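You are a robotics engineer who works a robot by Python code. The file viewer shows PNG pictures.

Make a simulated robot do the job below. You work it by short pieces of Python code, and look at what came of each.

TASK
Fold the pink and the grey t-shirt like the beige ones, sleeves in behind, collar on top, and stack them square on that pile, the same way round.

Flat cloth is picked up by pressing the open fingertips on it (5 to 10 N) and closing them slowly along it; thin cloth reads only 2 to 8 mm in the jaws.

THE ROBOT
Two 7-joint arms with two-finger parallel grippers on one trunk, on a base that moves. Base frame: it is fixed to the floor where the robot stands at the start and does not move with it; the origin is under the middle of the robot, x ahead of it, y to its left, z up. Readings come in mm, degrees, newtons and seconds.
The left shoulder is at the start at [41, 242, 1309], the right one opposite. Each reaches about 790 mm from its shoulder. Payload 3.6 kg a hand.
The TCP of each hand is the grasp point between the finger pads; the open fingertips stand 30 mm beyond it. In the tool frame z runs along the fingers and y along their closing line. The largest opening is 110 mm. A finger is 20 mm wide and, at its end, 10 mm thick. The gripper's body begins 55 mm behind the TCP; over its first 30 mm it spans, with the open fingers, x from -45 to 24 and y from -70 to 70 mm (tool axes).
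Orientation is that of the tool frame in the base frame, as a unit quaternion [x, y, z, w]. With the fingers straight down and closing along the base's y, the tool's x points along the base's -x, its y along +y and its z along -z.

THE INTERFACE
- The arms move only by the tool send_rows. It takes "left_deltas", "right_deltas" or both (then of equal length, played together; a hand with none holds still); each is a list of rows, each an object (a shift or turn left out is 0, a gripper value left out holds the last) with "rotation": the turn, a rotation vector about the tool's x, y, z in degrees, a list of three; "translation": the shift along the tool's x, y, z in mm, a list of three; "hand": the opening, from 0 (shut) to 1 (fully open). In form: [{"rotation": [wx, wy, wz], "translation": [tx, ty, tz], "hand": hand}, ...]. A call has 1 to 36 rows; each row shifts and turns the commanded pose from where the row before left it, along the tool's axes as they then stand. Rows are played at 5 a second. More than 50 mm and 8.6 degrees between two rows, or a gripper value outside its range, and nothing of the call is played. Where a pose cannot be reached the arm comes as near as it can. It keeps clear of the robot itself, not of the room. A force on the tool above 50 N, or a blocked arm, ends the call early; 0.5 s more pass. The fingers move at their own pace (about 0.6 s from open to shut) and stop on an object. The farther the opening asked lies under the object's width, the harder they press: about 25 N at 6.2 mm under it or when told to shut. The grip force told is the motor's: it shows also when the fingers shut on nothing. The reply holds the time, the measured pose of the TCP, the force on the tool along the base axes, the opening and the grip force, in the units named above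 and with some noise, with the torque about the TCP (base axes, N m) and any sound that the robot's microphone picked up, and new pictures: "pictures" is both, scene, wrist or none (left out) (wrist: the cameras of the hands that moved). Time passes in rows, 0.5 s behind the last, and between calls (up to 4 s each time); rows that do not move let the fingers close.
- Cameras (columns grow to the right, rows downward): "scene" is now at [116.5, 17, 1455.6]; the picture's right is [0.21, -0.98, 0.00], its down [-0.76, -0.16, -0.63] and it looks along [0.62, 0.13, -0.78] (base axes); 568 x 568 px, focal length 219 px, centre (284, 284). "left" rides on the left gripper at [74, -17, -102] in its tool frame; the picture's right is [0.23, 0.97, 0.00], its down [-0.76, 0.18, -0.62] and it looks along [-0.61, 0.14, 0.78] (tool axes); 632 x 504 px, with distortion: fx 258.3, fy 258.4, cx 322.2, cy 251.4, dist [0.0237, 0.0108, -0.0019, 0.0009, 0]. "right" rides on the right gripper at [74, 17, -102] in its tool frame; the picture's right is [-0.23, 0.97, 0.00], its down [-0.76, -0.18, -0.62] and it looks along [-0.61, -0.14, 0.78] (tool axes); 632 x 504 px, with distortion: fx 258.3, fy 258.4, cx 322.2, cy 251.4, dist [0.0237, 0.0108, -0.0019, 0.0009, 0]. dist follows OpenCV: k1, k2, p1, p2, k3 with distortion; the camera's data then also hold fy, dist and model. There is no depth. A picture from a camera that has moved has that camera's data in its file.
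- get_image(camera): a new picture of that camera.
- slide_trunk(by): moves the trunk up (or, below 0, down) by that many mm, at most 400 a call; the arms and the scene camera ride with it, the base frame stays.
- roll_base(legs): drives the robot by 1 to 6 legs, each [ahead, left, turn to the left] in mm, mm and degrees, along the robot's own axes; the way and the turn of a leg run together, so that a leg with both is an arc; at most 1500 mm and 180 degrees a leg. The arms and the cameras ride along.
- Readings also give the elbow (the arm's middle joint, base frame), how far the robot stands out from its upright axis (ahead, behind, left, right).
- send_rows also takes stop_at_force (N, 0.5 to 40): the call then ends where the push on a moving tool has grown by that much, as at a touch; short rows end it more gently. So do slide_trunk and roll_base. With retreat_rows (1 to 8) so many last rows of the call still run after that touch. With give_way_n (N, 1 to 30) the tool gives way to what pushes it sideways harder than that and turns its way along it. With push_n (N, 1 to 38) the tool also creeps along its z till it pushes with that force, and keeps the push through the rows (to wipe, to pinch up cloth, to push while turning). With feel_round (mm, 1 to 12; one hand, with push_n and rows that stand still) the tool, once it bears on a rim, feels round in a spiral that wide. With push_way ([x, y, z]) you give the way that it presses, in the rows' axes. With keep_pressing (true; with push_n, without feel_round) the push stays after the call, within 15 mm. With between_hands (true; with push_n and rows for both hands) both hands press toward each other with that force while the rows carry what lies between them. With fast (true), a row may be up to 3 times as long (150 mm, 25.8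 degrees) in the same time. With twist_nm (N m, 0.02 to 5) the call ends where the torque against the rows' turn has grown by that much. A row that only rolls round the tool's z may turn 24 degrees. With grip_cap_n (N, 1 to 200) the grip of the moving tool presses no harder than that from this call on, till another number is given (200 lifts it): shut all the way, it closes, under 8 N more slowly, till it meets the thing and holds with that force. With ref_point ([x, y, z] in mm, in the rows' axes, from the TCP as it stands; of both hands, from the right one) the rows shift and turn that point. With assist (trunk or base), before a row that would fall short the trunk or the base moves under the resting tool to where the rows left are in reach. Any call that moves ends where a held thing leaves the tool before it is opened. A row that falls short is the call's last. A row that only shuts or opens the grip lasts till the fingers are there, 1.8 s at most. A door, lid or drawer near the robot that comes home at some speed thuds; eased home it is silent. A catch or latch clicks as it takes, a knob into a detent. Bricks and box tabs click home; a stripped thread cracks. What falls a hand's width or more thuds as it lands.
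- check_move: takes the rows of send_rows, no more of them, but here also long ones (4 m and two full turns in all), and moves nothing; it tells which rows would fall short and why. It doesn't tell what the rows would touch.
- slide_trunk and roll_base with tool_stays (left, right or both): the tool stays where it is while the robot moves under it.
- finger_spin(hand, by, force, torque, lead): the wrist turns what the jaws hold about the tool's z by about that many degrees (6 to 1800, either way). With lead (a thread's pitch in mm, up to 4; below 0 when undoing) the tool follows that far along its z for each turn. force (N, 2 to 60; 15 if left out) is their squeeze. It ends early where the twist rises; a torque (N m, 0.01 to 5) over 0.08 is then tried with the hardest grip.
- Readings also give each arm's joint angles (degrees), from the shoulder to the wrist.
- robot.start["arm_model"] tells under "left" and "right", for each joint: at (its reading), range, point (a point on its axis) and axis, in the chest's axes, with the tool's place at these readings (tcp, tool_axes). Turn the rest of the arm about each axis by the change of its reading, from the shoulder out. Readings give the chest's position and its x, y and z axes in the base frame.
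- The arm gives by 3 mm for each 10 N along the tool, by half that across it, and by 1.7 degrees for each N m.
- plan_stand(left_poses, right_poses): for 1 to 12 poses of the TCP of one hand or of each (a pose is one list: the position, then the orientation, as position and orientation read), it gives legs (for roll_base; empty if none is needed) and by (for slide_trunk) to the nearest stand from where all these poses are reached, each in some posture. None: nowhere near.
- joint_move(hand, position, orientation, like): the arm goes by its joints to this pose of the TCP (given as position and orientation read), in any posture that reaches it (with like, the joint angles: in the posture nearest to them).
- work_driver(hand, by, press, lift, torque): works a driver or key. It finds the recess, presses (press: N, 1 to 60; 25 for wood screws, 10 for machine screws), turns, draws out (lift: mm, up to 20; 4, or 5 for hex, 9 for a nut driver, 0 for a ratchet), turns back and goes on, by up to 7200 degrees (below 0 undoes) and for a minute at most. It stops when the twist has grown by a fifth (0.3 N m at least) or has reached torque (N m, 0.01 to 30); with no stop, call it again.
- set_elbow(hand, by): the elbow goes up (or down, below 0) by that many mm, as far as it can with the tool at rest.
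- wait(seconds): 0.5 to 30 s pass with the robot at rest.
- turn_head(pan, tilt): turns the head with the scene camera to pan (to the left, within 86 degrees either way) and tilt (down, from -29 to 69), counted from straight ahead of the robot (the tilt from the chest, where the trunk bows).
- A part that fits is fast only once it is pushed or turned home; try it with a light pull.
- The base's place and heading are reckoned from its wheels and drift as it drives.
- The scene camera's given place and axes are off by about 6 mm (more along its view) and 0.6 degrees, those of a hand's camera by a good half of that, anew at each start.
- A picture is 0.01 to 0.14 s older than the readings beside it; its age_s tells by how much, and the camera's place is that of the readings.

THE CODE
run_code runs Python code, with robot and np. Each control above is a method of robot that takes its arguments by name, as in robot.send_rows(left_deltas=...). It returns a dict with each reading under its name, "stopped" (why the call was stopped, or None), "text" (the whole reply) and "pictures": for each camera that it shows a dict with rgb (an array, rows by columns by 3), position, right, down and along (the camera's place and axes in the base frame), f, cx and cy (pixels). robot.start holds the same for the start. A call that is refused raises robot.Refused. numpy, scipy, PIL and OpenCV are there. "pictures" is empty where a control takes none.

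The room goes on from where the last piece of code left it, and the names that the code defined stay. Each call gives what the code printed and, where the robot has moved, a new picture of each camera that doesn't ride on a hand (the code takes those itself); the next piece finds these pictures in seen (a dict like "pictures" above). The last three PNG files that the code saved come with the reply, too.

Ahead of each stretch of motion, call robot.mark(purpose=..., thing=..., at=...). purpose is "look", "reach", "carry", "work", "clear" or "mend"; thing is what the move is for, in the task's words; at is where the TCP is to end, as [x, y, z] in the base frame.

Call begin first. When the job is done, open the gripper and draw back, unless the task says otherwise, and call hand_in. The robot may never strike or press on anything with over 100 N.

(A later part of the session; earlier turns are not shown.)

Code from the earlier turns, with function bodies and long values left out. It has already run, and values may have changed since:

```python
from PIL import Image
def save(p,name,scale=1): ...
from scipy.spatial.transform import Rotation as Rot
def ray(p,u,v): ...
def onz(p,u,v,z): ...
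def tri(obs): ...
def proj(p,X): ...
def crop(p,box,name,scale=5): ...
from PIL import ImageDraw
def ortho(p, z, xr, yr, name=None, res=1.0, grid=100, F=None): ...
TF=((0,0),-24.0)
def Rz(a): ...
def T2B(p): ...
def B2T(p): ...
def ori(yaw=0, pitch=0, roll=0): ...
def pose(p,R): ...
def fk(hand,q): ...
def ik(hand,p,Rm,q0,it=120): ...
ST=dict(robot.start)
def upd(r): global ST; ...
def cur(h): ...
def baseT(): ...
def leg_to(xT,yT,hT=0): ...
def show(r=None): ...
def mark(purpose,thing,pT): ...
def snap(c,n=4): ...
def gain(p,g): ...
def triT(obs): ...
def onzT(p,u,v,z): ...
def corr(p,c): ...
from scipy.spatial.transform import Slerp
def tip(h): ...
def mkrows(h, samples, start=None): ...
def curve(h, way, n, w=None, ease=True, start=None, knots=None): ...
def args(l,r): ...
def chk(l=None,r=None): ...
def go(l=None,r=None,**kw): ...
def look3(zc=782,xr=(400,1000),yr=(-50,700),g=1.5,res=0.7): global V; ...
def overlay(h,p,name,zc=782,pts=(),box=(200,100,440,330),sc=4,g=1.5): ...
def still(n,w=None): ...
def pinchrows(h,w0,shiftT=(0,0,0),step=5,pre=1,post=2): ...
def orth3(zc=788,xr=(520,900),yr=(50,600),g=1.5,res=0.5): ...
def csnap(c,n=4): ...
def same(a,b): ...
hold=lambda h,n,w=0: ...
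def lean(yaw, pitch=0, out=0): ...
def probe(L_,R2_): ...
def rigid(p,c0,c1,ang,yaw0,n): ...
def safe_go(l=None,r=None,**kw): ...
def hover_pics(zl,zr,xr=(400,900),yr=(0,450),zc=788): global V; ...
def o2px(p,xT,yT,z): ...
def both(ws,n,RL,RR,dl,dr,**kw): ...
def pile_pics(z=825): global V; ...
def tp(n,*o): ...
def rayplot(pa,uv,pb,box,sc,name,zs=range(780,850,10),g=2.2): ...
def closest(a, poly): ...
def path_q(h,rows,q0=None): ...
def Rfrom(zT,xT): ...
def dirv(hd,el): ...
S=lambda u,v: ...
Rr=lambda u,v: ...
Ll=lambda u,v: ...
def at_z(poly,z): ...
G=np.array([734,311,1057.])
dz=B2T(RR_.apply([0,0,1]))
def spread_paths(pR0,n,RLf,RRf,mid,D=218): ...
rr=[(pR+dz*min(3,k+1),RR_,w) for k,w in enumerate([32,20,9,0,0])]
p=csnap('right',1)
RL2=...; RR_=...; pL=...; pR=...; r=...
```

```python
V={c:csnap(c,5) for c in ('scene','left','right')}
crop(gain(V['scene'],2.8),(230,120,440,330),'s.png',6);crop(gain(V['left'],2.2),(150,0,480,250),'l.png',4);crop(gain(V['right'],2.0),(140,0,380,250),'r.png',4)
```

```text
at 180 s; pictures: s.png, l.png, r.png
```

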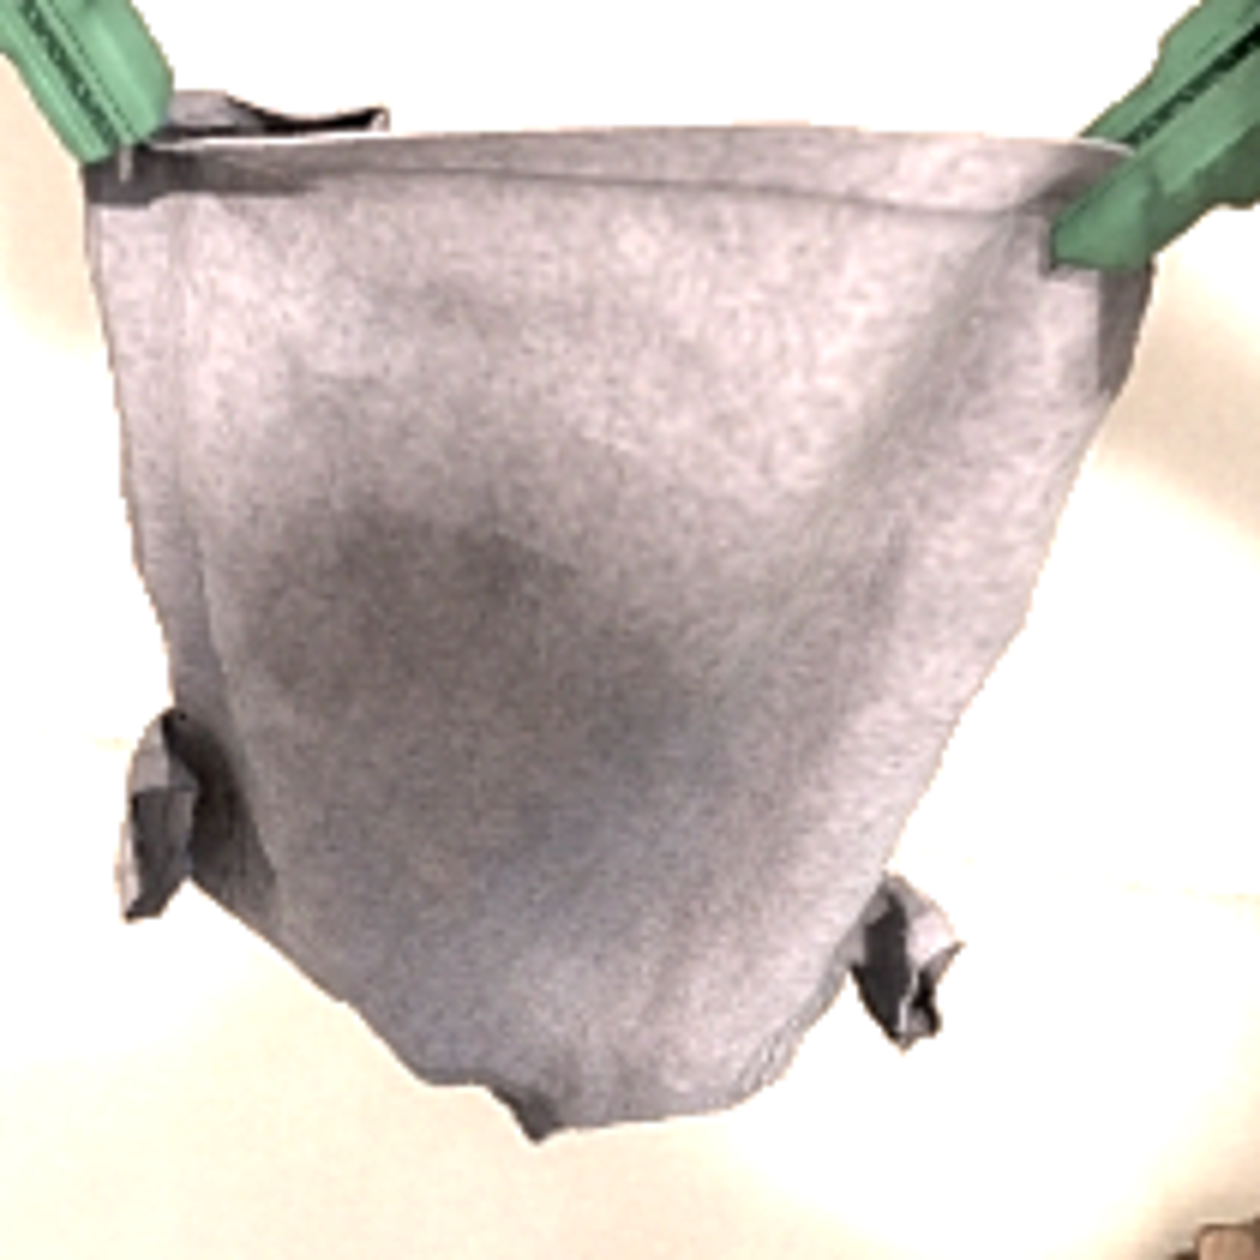

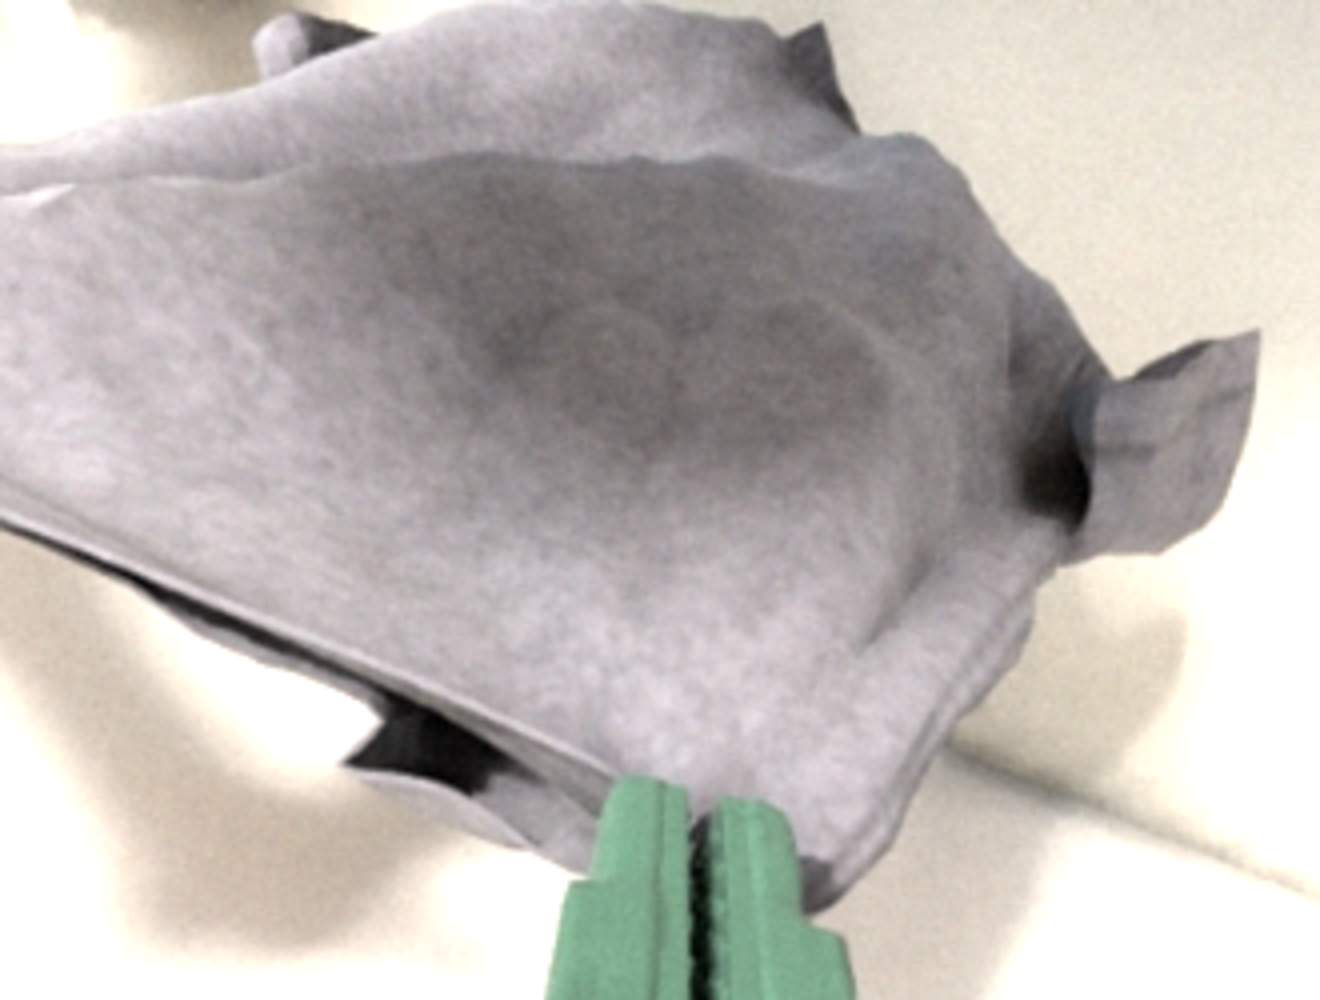

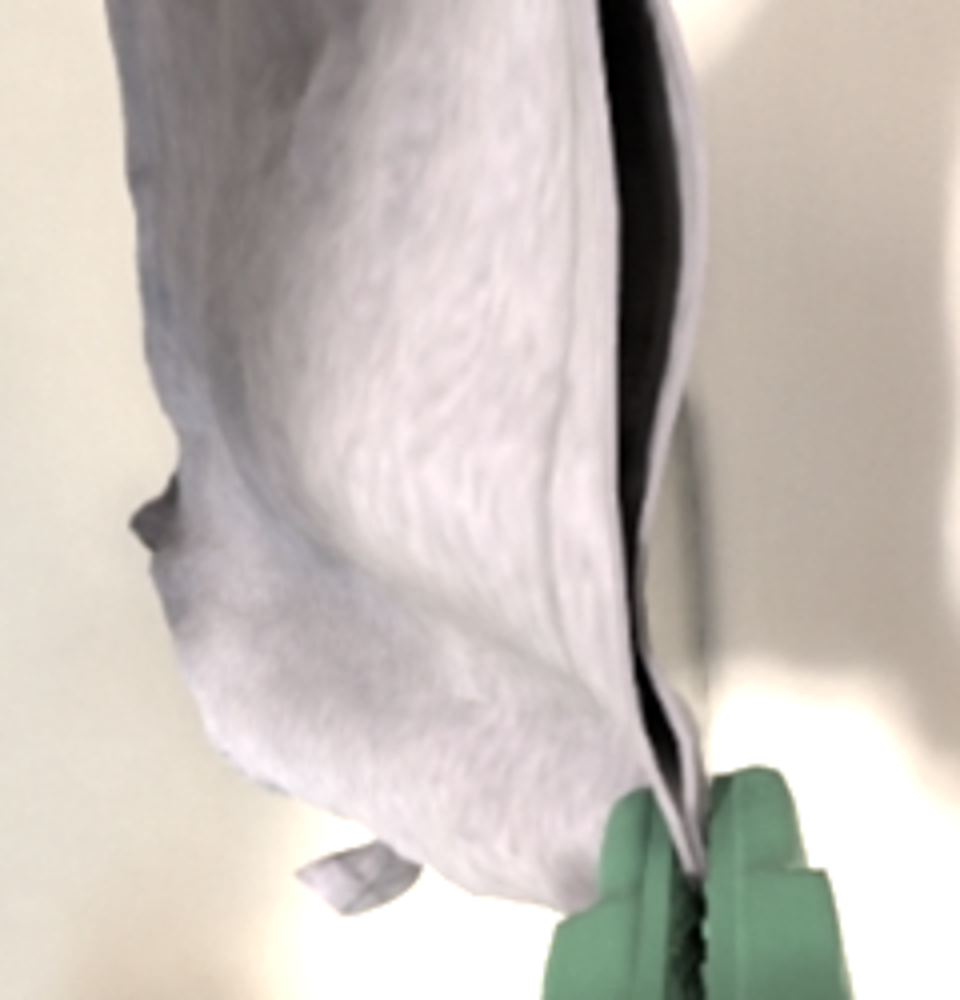

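```python
S=lambda u,v:(V['scene'],230+u/6-.5,120+v/6-.5)
Ll=lambda u,v:(V['left'],150+u/4-.5,v/4-.5)
Rr=lambda u,v:(V['right'],140+u/4-.5,v/4-.5)
print('bottom',triT([S(540,1140),Ll(822,22),Rr(130,525)]))
print('Lsleeve tip',triT([S(130,915),Ll(1258,330)]),triT([S(135,790),Ll(1258,330)]))
print('L armpit',triT([S(172,710),Ll(1085,530)]))
print('L sleeve/shoulder',triT([S(190,880),Ll(1115,378)]))
print('L corner',triT([S(430,1080),Ll(915,135)]))
print('R sleeve',triT([S(890,880),Ll(275,35)]),triT([S(960,940),Rr(345,912)]),triT([S(905,1045),Rr(298,875)]))
print(tip('left')[0],tip('right')[0])
p=robot.start['pictures']['scene'];save(gain(p,2.0),'s0.png',2)
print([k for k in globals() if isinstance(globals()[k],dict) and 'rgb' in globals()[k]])
```

```text
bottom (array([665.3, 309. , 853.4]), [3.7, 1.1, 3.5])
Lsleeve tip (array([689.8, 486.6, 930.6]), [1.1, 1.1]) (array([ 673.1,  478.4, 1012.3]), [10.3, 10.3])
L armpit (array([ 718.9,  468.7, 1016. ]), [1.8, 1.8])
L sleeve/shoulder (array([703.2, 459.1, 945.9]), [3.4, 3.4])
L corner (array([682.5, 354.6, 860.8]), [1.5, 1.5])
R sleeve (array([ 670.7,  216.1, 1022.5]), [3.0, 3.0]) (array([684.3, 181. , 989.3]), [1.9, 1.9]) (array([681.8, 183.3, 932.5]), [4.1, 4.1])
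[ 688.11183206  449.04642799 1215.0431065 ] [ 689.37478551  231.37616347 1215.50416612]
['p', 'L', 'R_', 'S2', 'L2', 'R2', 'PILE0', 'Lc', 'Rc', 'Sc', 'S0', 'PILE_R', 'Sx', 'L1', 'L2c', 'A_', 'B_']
at 180 s; pictures: s0.png
```

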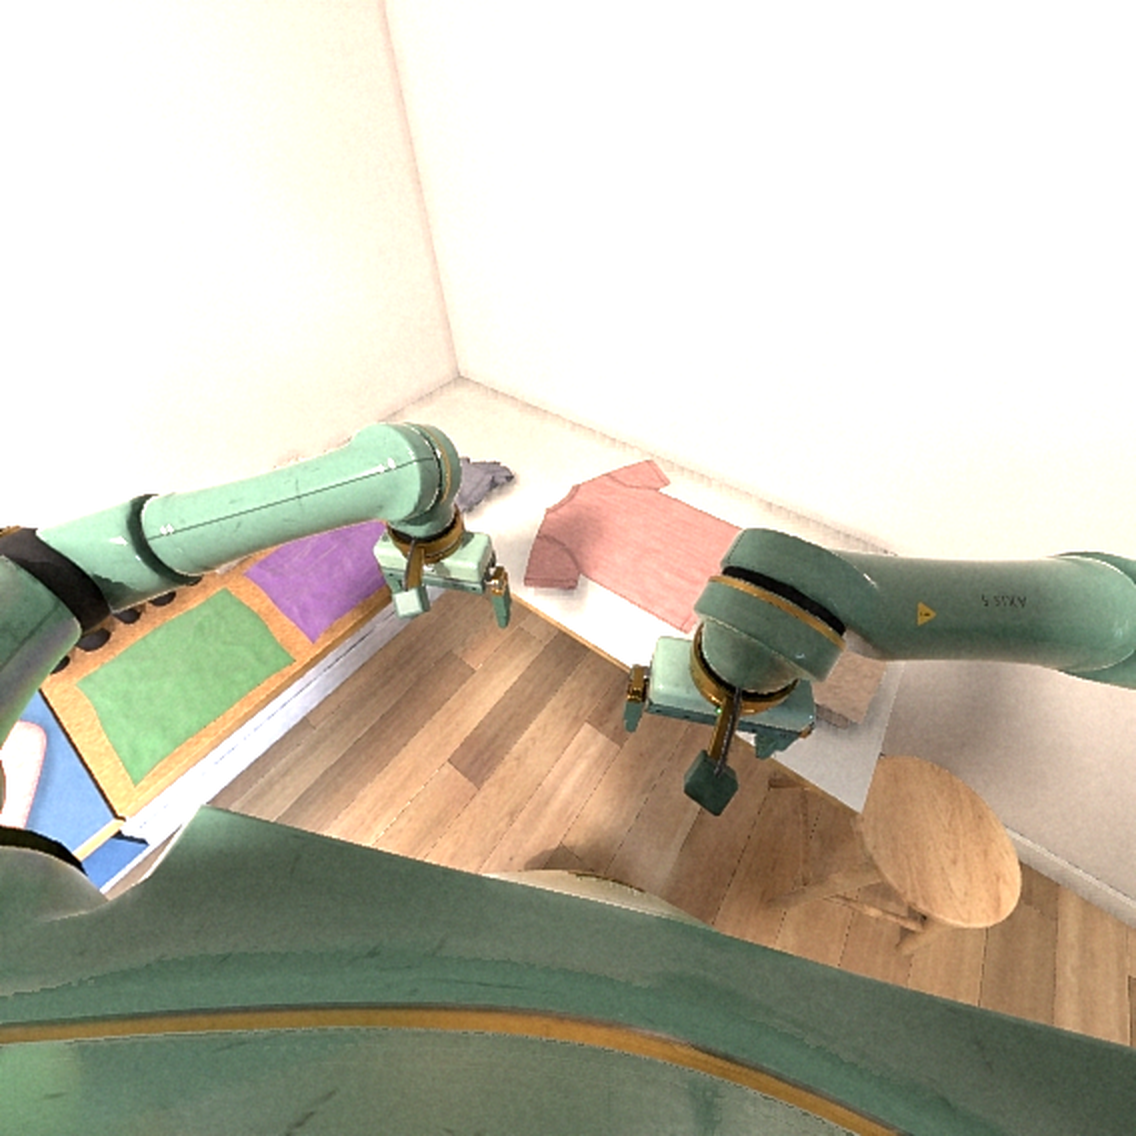

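```python
import cv2
def vplane(p,x,yr,zr,res=0.7,g=2.4):
    ys=np.arange(yr[1],yr[0],-res);zs=np.arange(zr[1],zr[0],-res)
    Y,Z=np.meshgrid(ys,zs);P=np.stack([np.full(Y.size,x),Y.ravel(),Z.ravel()],1)
    uv,d=proj(p,Rz(TF[1]).apply(P))
    m=uv.reshape(*Y.shape,2).astype(np.float32);m[(d<10).reshape(Y.shape)]=-1
    I=Image.fromarray(cv2.remap(gain(p,g)['rgb'],m[...,0],m[...,1],cv2.INTER_CUBIC));D=ImageDraw.Draw(I)
    for y in range(int(np.ceil(yr[0]/50)*50),int(yr[1]),50): D.line([((yr[1]-y)/res,0),((yr[1]-y)/res,8)],fill=(255,0,0));D.text(((yr[1]-y)/res+2,8),str(y),fill=(255,0,0))
    for z in range(int(np.ceil(zr[0]/50)*50),int(zr[1]),50): D.line([(0,(zr[1]-z)/res),(8,(zr[1]-z)/res)],fill=(255,0,0));D.text((10,(zr[1]-z)/res-5),str(z),fill=(255,0,0))
    return np.array(I)
print(T2B([690,300,1000]),Rz(TF[1]).apply([690,300,1000]))
Image.fromarray(np.hstack([vplane(V[c],690,(130,550),(790,1270),g=g) for c,g in (('scene',2.8),('left',2.2),('right',2.0))])).save('o.png')
for c in V: print(c,B2T(V[c]['position']).round(0))
```

```text
[ 752.3673587    -6.58464643 1000.        ] [ 752.3673587    -6.58464643 1000.        ]
scene [ 350.  332. 1333.]
left [ 589.  487. 1315.]
right [ 613.  260. 1338.]
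at 180 s; pictures: o.png
```

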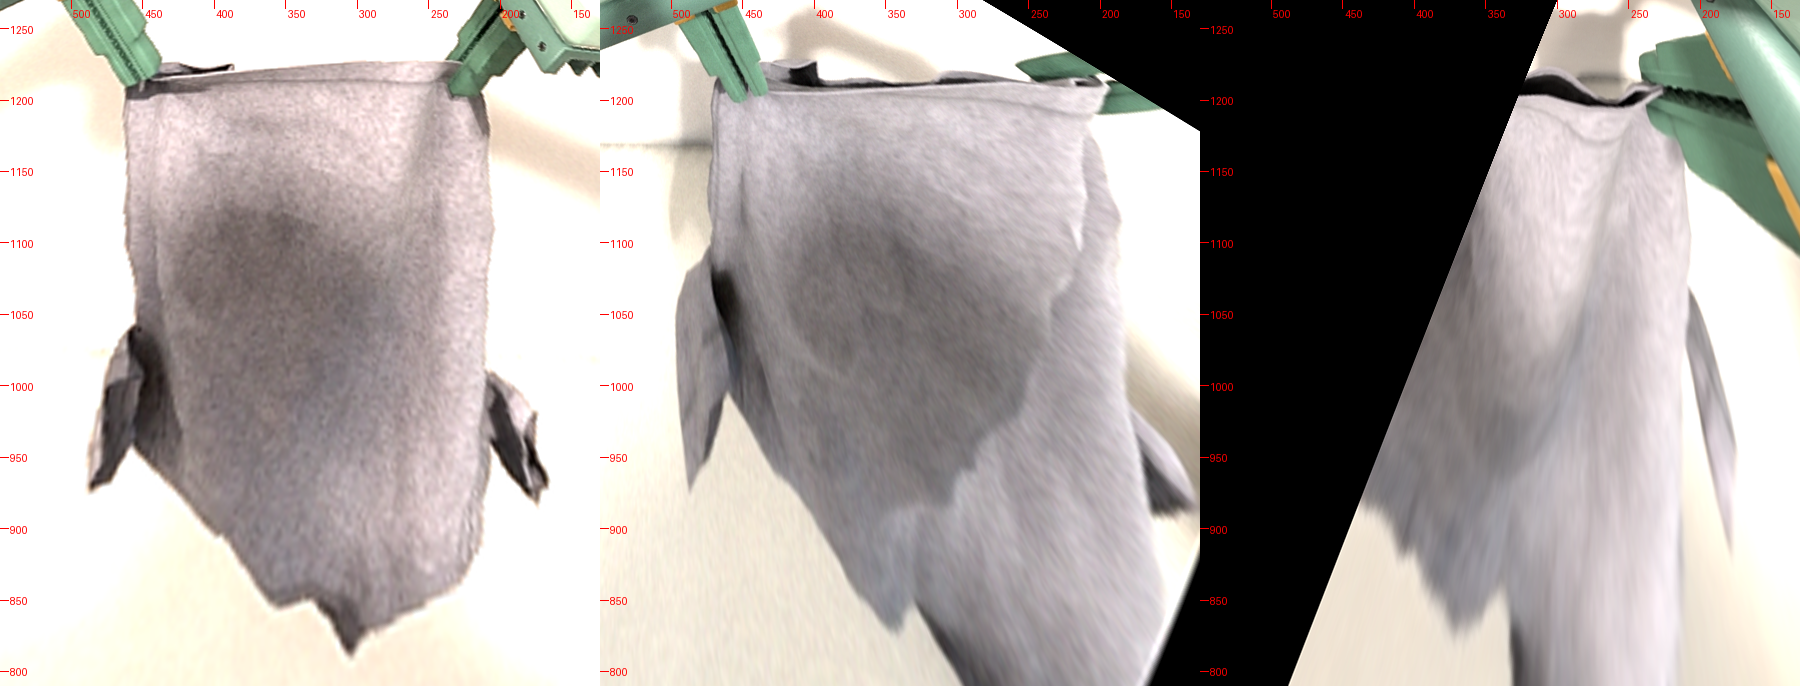

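```python
def lay_paths(x0,xe,ze,oL0,oR0,oL1,oR1,yc=345,D=219):
    A=[((x0,1172),oL0,oR0)]
    n1=12
    l1=curve('left',[((x0,yc+D/2,1172),oL0)],n1,w=0);r1=curve('right',[((x0,yc-D/2,1172),oR0)],n1,w=0)
    way=[(x0+45,1118),(x0+150,1005),(x0+265,890),(xe,ze)]
    f=[0.12,0.4,0.72,1.0]
    SL=Slerp([0,1],Rot.concatenate([oL0,oL1]));SR=Slerp([0,1],Rot.concatenate([oR0,oR1]))
    kn=[0.13,0.43,0.75,1]
    l2=curve('left',[((x,yc+D/2,z),SL(s)) for (x,z),s in zip(way,f)],22,w=0,start=l1[-1][:2],knots=kn)
    r2=curve('right',[((x,yc-D/2,z),SR(s)) for (x,z),s in zip(way,f)],22,w=0,start=r1[-1][:2],knots=kn)
    return l1+l2,r1+r2
for x0,xe,oL0,oR0,oL1,oR1 in [(490,850,ori(0,0,-25),ori(-75,5,20),ori(0,5,-15),ori(-80,6,10)),(490,850,ori(0,-5,-30),ori(-70,-5,25),ori(0,8,-15),ori(-80,8,12)),(470,840,ori(0,-5,-30),ori(-70,-5,25),ori(0,0,-15),ori(-80,3,12))]:
    l,r=lay_paths(x0,xe,818,oL0,oR0,oL1,oR1);chk(l,r);print(path_q('left',l[:12]),path_q('right',r[:12]));print(path_q('left',l),path_q('right',r))
```

```text
left_deltas 34 max step 29.7 1.6
right_deltas 34 max step 29.7 3.0
right hand would fall short: row 26, 27, 28, 29, 30, 31, 32, 33, 34 (row 26: joint 6, 7 at its end (1 is at the shoulder); short by 6.0 mm and 0.0 degrees; another posture of the arm reaches the last pose; with assist the robot looks for a place from which the rows are in reach)
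(array([139.,  61., -91., 134., 161., -90., 104.]), np.float64(0.5), [array([ 405.,  815., 1302.]), array([ 490.,  547., 1371.])]) (array([ 119.,   41.,  -66.,  133.,  153., -104., -154.]), np.float64(0.5), [array([ 497., -113., 1287.]), array([ 472.,  160., 1378.])])
(array([ 85.,  15., -97.,  39., 123., -74.,  41.]), np.float64(0.5), [array([ 570.,  605., 1112.]), array([ 831.,  511., 1030.])]) (array([  55.,   -1.,  -26.,   66.,   95., -154., -169.]), np.float64(160.8), [array([511.,  89., 992.]), array([ 770.,  200., 1059.])])
left_deltas 34 max step 29.5 2.2
right_deltas 34 max step 29.5 4.0
right hand would fall short: row 26, 27, 28, 29, 30, 31, 32, 33, 34 (row 26: joint 6, 7 at its end (1 is at the shoulder); short by 13.0 mm and 0.0 degrees; another posture of the arm reaches the last pose; with assist the robot looks for a place from which the rows are in reach)
(array([113.,  62., -65., 134., 161., -98., 112.]), np.float64(4.6), [array([ 434.,  818., 1241.]), array([ 504.,  564., 1359.])]) (array([ 111.,   43.,  -62.,  129.,  157., -103., -162.]), np.float64(0.5), [array([ 501., -123., 1255.]), array([ 507.,  142., 1371.])])
(array([ 76.,  17., -74.,  46., 102., -81.,  47.]), np.float64(4.6), [array([ 557.,  620., 1079.]), array([ 820.,  511., 1028.])]) (array([ 107.,    8., -144.,   78.,   72.,  -24., -169.]), np.float64(235.0), [array([ 577.,   44., 1209.]), array([ 718.,  191., 1003.])])
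left_deltas 34 max step 29.4 2.2
right_deltas 34 max step 29.3 4.0
right hand would fall short: row 27, 28, 29, 30, 31, 32, 33, 34 (row 27: joint 6, 7 at its end (1 is at the shoulder); short by 17.0 mm and 0.0 degrees; another posture of the arm reaches the last pose; with assist the robot looks for a place from which the rows are in reach)
(array([113.,  63., -64., 137., 161., -96., 114.]), np.float64(8.3), [array([ 426.,  823., 1242.]), array([ 483.,  563., 1357.])]) (array([ 113.,   44.,  -62.,  133.,  158., -101., -160.]), np.float64(0.5), [array([ 497., -125., 1261.]), array([ 487.,  142., 1371.])])
(array([ 79.,  11., -76.,  32., 112., -89.,  44.]), np.float64(8.3), [array([ 567.,  587., 1092.]), array([ 839.,  511., 1031.])]) (array([  53.,   -7.,  -14.,   64.,   93., -155., -169.]), np.float64(181.6), [array([505., 117., 989.]), array([ 776.,  194., 1058.])])
at 180 s; pictures: scene
```

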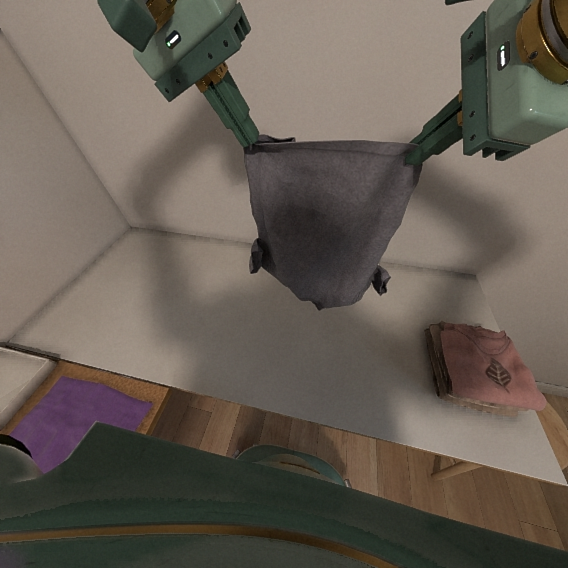

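```python
def lay2(xc,y0,ye,ze,oL0,oR0,oL1,oR1,D=219,n1=20,n2=22):
    pl,Rl=tip('left');pr,Rr_=tip('right');m0=(pl+pr)/2;m1=np.array([xc,y0,1176.])
    u=np.arange(1,n1+1)/n1;u=0.45*u+0.55*(3*u*u-2*u**3)
    SL=Slerp([0,1],Rot.concatenate([Rl,oL0]));SR=Slerp([0,1],Rot.concatenate([Rr_,oR0]))
    l1=[(m0+(m1-m0)*s+Rz(90*s).apply([0,D/2,0]),SL(s),0) for s in u];r1=[(m0+(m1-m0)*s-Rz(90*s).apply([0,D/2,0]),SR(s),0) for s in u]
    way=[(y0+45,1120),(y0+150,1007),(y0+262,893),(ye,ze)];f=[0.12,0.4,0.72,1.0];kn=[0.13,0.43,0.75,1]
    SL=Slerp([0,1],Rot.concatenate([oL0,oL1]));SR=Slerp([0,1],Rot.concatenate([oR0,oR1]))
    l2=curve('left',[((xc-D/2,y,z),SL(s)) for (y,z),s in zip(way,f)],n2,w=0,start=l1[-1][:2],knots=kn)
    r2=curve('right',[((xc+D/2,y,z),SR(s)) for (y,z),s in zip(way,f)],n2,w=0,start=r1[-1][:2],knots=kn)
    return l1,r1,l2,r2
for xc,y0,ye,oL0,oR0,oL1,oR1 in [(650,95,455,ori(25,0,-35),ori(0,20,10),ori(60,0,-10),ori(0,10,5)),(650,95,455,ori(25,0,-35),ori(0,20,10),ori(60,0,-10),ori(0,18,12)),(640,95,455,ori(25,0,-35),ori(0,20,10),ori(60,-10,-10),ori(0,18,5))]:
    l1,r1,l2,r2=lay2(xc,y0,ye,818,oL0,oR0,oL1,oR1,n1=18,n2=18);chk(l1+l2,r1+r2);print(path_q('left',l1),path_q('right',r1));print(path_q('left',l1+l2),path_q('right',r1+r2))
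```

```text
left_deltas 36 max step 34.8 3.0
right_deltas 36 max step 35.7 5.6
right hand would fall short: row 6, 7, 8, 9, 10, 11, 12, 13, 14, 15, 16, 19, 20, 21, 22, 23, 24, 25, 26, 27, 28, 29, 30, 31, 32, 33, 34, 35, 36 (row 6: joint 6, 7 at its end (1 is at the shoulder); short by 6.0 mm and 2.0 degrees; the last pose is in reach with the trunk moved by -50.0 mm; with assist the robot looks for a place from which the rows are in reach)
(array([137.,  -3., -97.,  91., 144., -55., 129.]), np.float64(0.4), [array([ 514.,  509., 1377.]), array([ 540.,  221., 1356.])]) (array([ 105.,   35.,  -64.,  121.,  149., -161., -169.]), np.float64(197.9), [array([ 532.,  -87., 1231.]), array([ 553.,  177., 1349.])])
(array([  87.,   47., -110.,  128.,   87.,  -74.,  167.]), np.float64(1.7), [array([ 499.,  763., 1131.]), array([ 540.,  493., 1035.])]) (array([  58.,  -20.,  -71.,   75.,   97., -161., -169.]), np.float64(223.3), [array([ 490.,  205., 1011.]), array([ 555.,  480., 1071.])])
left_deltas 36 max step 34.8 3.0
right_deltas 36 max step 35.6 5.6
right hand would fall short: row 6, 7, 8, 9, 10, 11, 12, 13, 14, 15, 16, 19, 20, 21, 22, 23, 24, 25, 26, 27, 28, 29, 30, 31, 32, 33, 34, 35, 36 (row 6: joint 6, 7 at its end (1 is at the shoulder); short by 6.0 mm and 2.0 degrees; another posture of the arm reaches the last pose; with assist the robot looks for a place from which the rows are in reach)
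(array([137.,  -3., -97.,  91., 144., -55., 129.]), np.float64(0.4), [array([ 514.,  509., 1377.]), array([ 540.,  221., 1356.])]) (array([ 105.,   35.,  -64.,  121.,  149., -161., -169.]), np.float64(197.9), [array([ 532.,  -87., 1231.]), array([ 553.,  177., 1349.])])
(array([  87.,   47., -110.,  128.,   87.,  -74.,  167.]), np.float64(1.7), [array([ 499.,  763., 1131.]), array([ 540.,  493., 1035.])]) (array([  68.,  -20.,  -75.,   73.,  107., -161., -169.]), np.float64(263.1), [array([ 517.,  205., 1052.]), array([ 569.,  485., 1102.])])
left_deltas 36 max step 34.8 3.3
right_deltas 36 max step 35.8 5.6
right hand would fall short: row 6, 7, 8, 9, 10, 11, 12, 13, 14, 15, 16, 19, 20, 21, 22, 23, 24, 25, 26, 27, 28, 29, 30, 31, 32, 33, 34, 35, 36 (row 6: joint 6, 7 at its end (1 is at the shoulder); short by 5.0 mm and 2.0 degrees; another posture of the arm reaches the last pose; with assist the robot looks for a place from which the rows are in reach)
(array([138.,  -3., -97.,  93., 143., -54., 130.]), np.float64(0.5), [array([ 511.,  509., 1381.]), array([ 530.,  221., 1356.])]) (array([ 105.,   36.,  -63.,  123.,  150., -161., -169.]), np.float64(192.9), [array([ 530.,  -89., 1232.]), array([ 547.,  174., 1350.])])
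(array([ 115.,   28., -144.,  122.,  104.,  -40.,  150.]), np.float64(0.5), [array([ 548.,  688., 1244.]), array([ 568.,  493., 1031.])]) (array([  69.,  -20.,  -86.,   77.,  100., -161., -169.]), np.float64(212.6), [array([ 514.,  206., 1049.]), array([ 520.,  495., 1067.])])
at 180 s; pictures: scene
```

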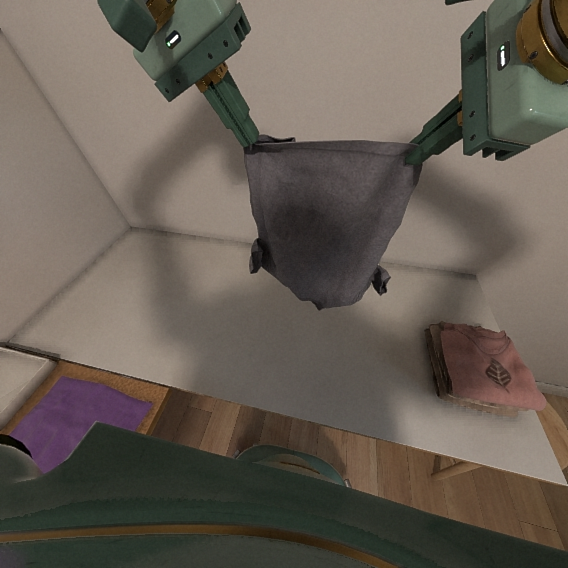

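```python
def lay3(xc,y0,ye,ze,oL0,oR0,oL1,oR1,D=219,n1=18,n2=18):
    pl,Rl=tip('left');pr,Rr_=tip('right');m0=(pl+pr)/2;m1=np.array([xc,y0,1180.])
    u=np.arange(1,n1+1)/n1;u=0.45*u+0.55*(3*u*u-2*u**3)
    SL=Slerp([0,1],Rot.concatenate([Rl,oL0]));SR=Slerp([0,1],Rot.concatenate([Rr_,oR0]))
    l1=[(m0+(m1-m0)*s+Rz(-90*s).apply([0,D/2,0]),SL(s),0) for s in u];r1=[(m0+(m1-m0)*s-Rz(-90*s).apply([0,D/2,0]),SR(s),0) for s in u]
    way=[(y0-50,1120),(y0-175,1005),(y0-305,895),(ye,ze)];f=[0.12,0.4,0.72,1.0];kn=[0.14,0.43,0.73,1]
    SL=Slerp([0,1],Rot.concatenate([oL0,oL1]));SR=Slerp([0,1],Rot.concatenate([oR0,oR1]))
    l2=curve('left',[((xc+D/2,y,z),SL(s)) for (y,z),s in zip(way,f)],n2,w=0,start=l1[-1][:2],knots=kn)
    r2=curve('right',[((xc-D/2,y,z),SR(s)) for (y,z),s in zip(way,f)],n2,w=0,start=r1[-1][:2],knots=kn)
    return l1,r1,l2,r2
for xc,y0,ye,oL0,oR0,oL1,oR1 in [(648,625,195,ori(-90,20,0),ori(-180,0,42),ori(-90,12,-10),ori(-180,0,40)),(648,625,195,ori(-90,20,0),ori(-180,0,42),ori(-90,15,-18),ori(-180,0,35))]:
    l1,r1,l2,r2=lay3(xc,y0,ye,818,oL0,oR0,oL1,oR1);chk(l1+l2,r1+r2);print(path_q('left',l1),path_q('right',r1));print(path_q('left',l1+l2),path_q('right',r1+r2))
```

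```text
left_deltas 36 max step 40.4 6.7
right_deltas 36 max step 40.6 8.5
every row is in reach
(array([ 118.,   52.,  -81.,   91.,  132., -123.,   -8.]), np.float64(0.5), [array([ 473.,  783., 1264.]), array([ 682.,  625., 1387.])]) (array([126., -17., -88.,  75., 131., -57., -72.]), np.float64(0.5), [array([ 523.,  189., 1325.]), array([ 539.,  478., 1344.])])
(array([ 78., -11., -88.,  49.,  88., -79.,  -6.]), np.float64(0.5), [array([ 552.,  468., 1084.]), array([ 712.,  233., 1030.])]) (array([ 105.,   47., -144.,  123.,   92.,  -10., -119.]), np.float64(0.5), [array([ 490., -146., 1191.]), array([538.,  54., 987.])])
left_deltas 36 max step 40.2 6.7
right_deltas 36 max step 40.4 8.5
every row is in reach
(array([ 118.,   52.,  -81.,   91.,  132., -123.,   -8.]), np.float64(0.5), [array([ 473.,  783., 1264.]), array([ 682.,  625., 1387.])]) (array([126., -17., -88.,  75., 131., -57., -72.]), np.float64(0.5), [array([ 523.,  189., 1325.]), array([ 539.,  478., 1344.])])
(array([ 75.,  -3., -86.,  60.,  81., -71.,  -7.]), np.float64(0.5), [array([ 555.,  507., 1067.]), array([ 703.,  263., 1020.])]) (array([ 107.,   45., -144.,  125.,   76.,  -15.,  -97.]), np.float64(0.5), [array([ 500., -135., 1200.]), array([538.,  69., 998.])])
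at 180 s; pictures: scene
```

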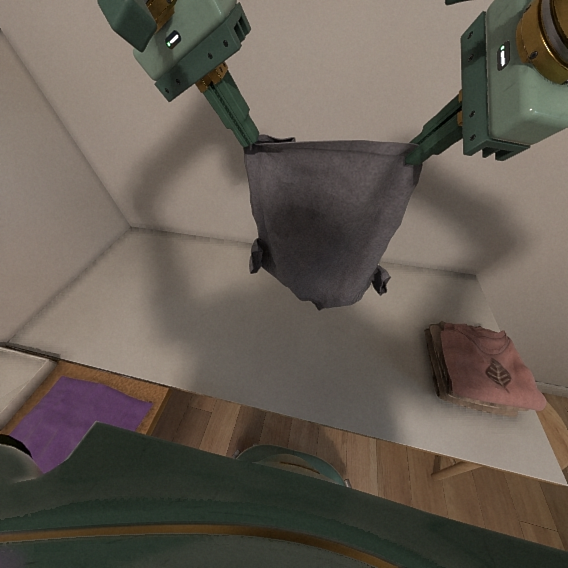

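```python
l1,r1,l2,r2=lay3(648,625,195,818,ori(-90,20,0),ori(-180,0,42),ori(-90,12,-8),ori(-180,0,42),n1=20,n2=22)
mark('carry','grey t-shirt',r1[-1][0])
res=safe_go(l1,r1)
V={c:csnap(c,3) for c in ('scene','left','right')}
crop(gain(V['scene'],2.6),(80,120,300,340),'s.png',5)
Image.fromarray(np.hstack([gain(V['left'],1.8)['rgb'],gain(V['right'],1.8)['rgb']])).save('lr.png')
```

```text
stopped: None
left joints allow a turn about the tool's z of: [190.0, -210.0] | right joints allow a turn about the tool's z of: [260.0, -110.0]
left [ 748.3  624.8 1208.5] z [ 0.34  0.   -0.94] y [ 0.94 -0.01  0.34] F [-0.4 -0.4 -0.4] w 2.9 g 25.3 q [ 117   51  -80   90  132 -124   -8] el [ 475.  782. 1262.]
right [ 539.9  605.8 1201.8] z [ 0.    0.67 -0.74] y [ 0.   -0.74 -0.67] F [-0.2 -0.4 -0.2] w 2.9 g 8.0 q [126 -17 -87  75 130 -58 -71] el [ 524.  190. 1321.]
t 184.9 base [196. 313.] -0.2 chest [ 249.  316. 1190.] bow 8.3 [-304.0, 459.0]
at 185 s; pictures: scene, s.png, lr.png
```

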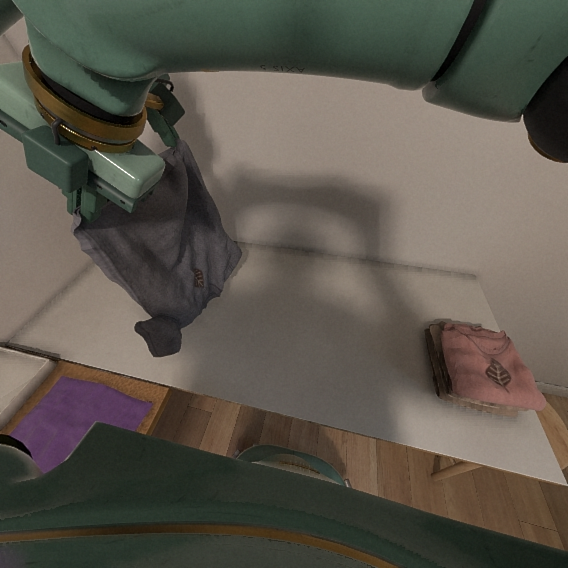

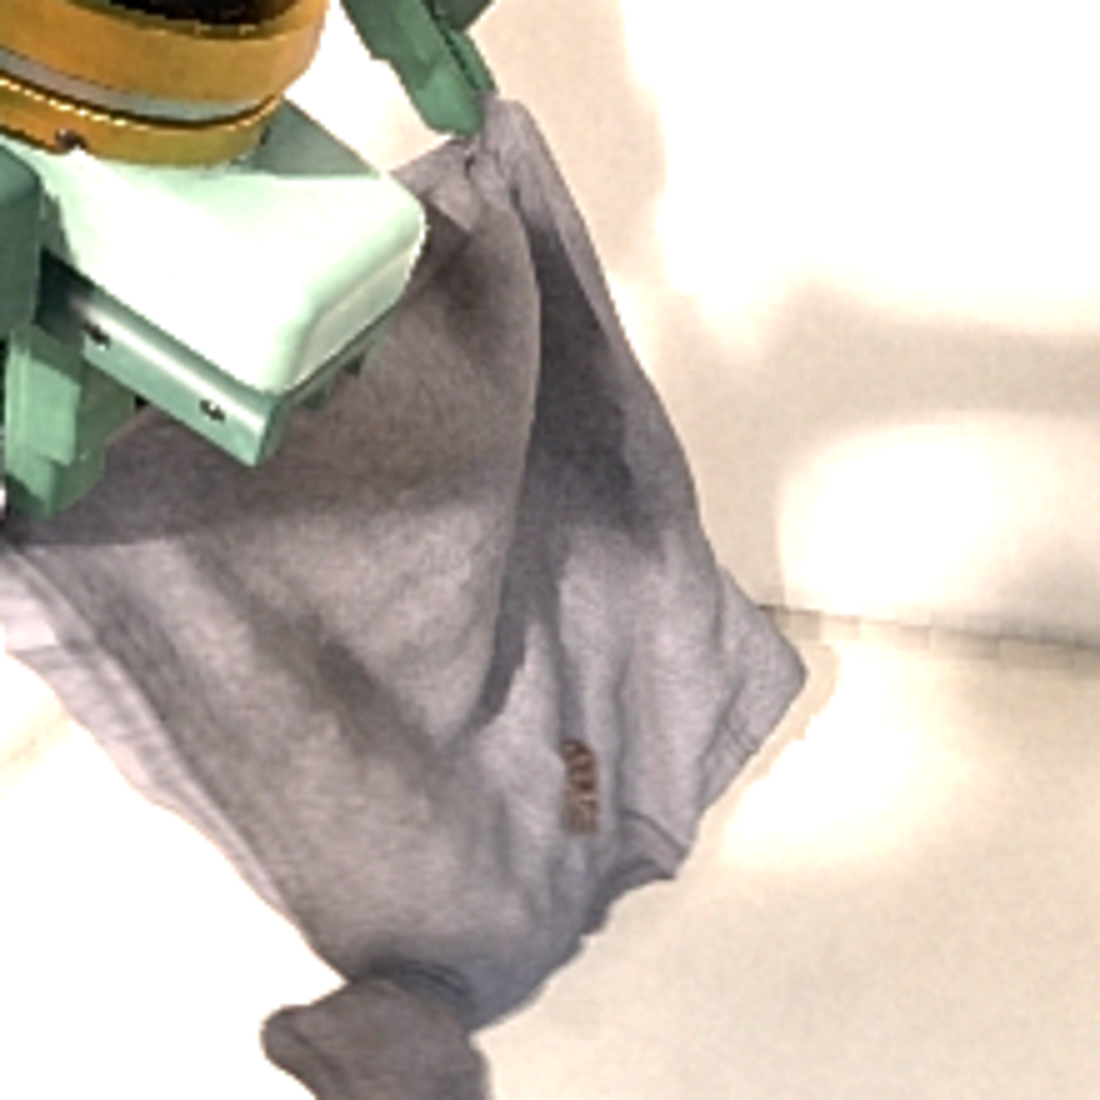

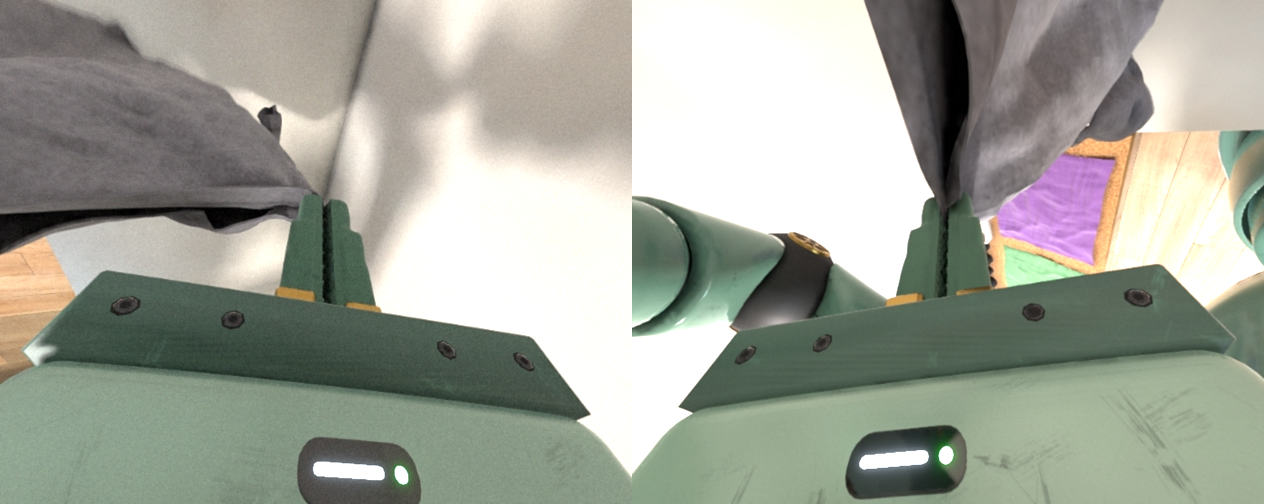

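```python
mark('carry','grey t-shirt',r2[-1][0])
res=safe_go(l2,r2)
V={c:csnap(c,3) for c in ('scene','left','right')}
ortho(gain(V['scene'],2.4),785,(400,950),(80,720),'o.png',0.6,F=TF,grid=50)
Image.fromarray(np.hstack([gain(V['left'],1.8)['rgb'],gain(V['right'],1.8)['rgb']])).save('lr.png')
```

```text
stopped: None
left joints allow a turn about the tool's z of: [160.0, -180.0] | right joints allow a turn about the tool's z of: [320.0, -50.0]
left [753.1 199.8 847.1] z [ 0.21 -0.14 -0.97] y [0.98 0.   0.21] F [-0.3  0.1 -0.6] w 2.9 g 24.3 q [ 78 -13 -89  46  88 -80  -6] el [ 549.  458. 1087.]
right [536.8 175.6 840. ] z [ 0.    0.67 -0.74] y [-0.01 -0.74 -0.67] F [0.1 0.4 0. ] w 2.9 g 7.8 q [ 103   50 -142  122  100  -10 -129] el [ 481. -154. 1181.]
t 190.3 base [196. 313.] -0.2 chest [ 248.  316. 1191.] bow 8.3 [-304.0, 459.0]
at 191 s; pictures: scene, o.png, lr.png
```

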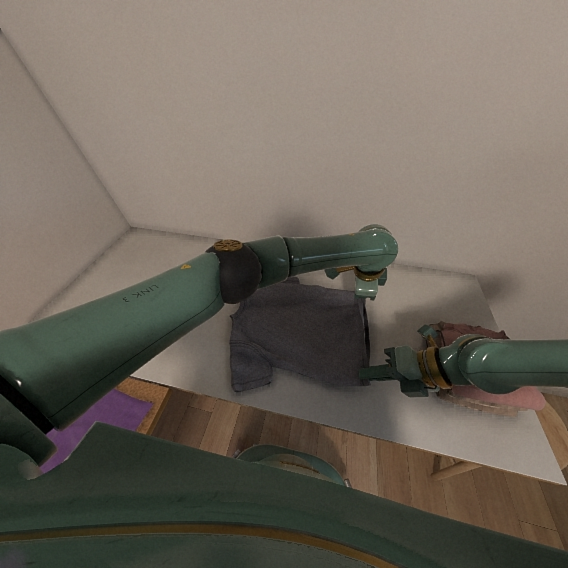

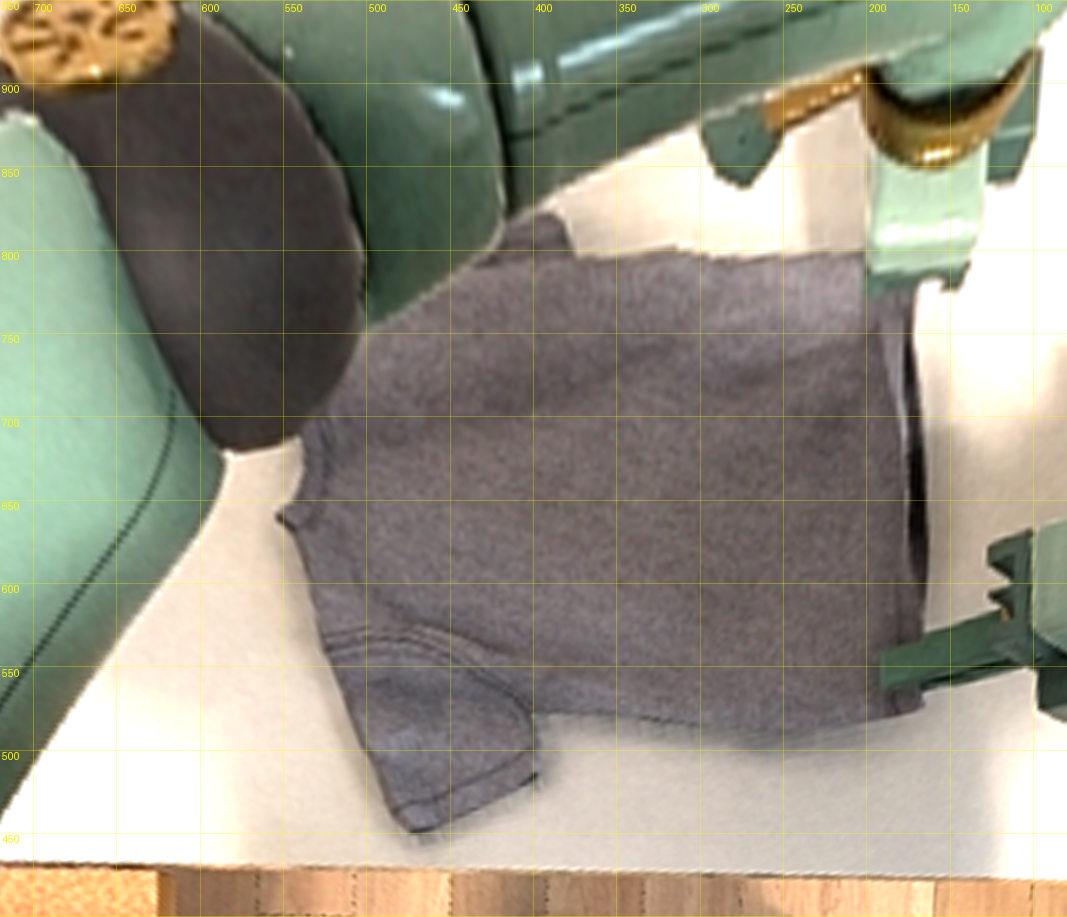

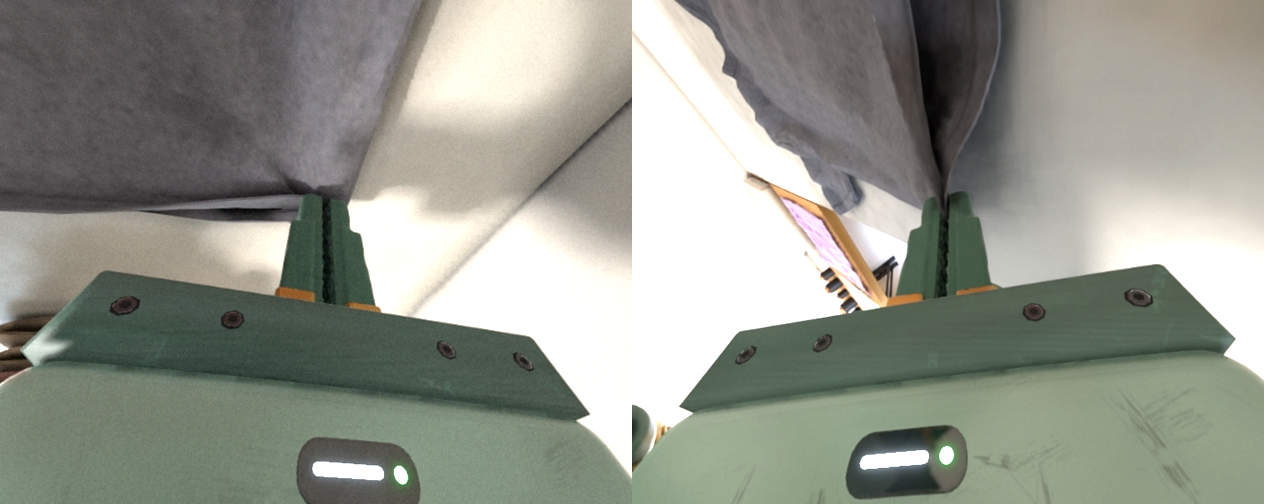

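```python
print(tip('left')[0],tip('right')[0],ST['t'],ST['left_gripper_width'],ST['right_gripper_width'])
V={c:csnap(c,5) for c in ('scene','left','right')}
crop(gain(V['scene'],2.8),(215,240,415,410),'s.png',6);crop(gain(V['left'],2.2),(100,0,460,260),'l.png',3);crop(gain(V['right'],2.2),(100,0,460,260),'r.png',3)
```

```text
[759.37874587 195.63878801 818.05224101] [536.90029609 195.67167266 817.69463292] 190.3 2.9 2.9
at 191 s; pictures: s.png, l.png, r.png
```

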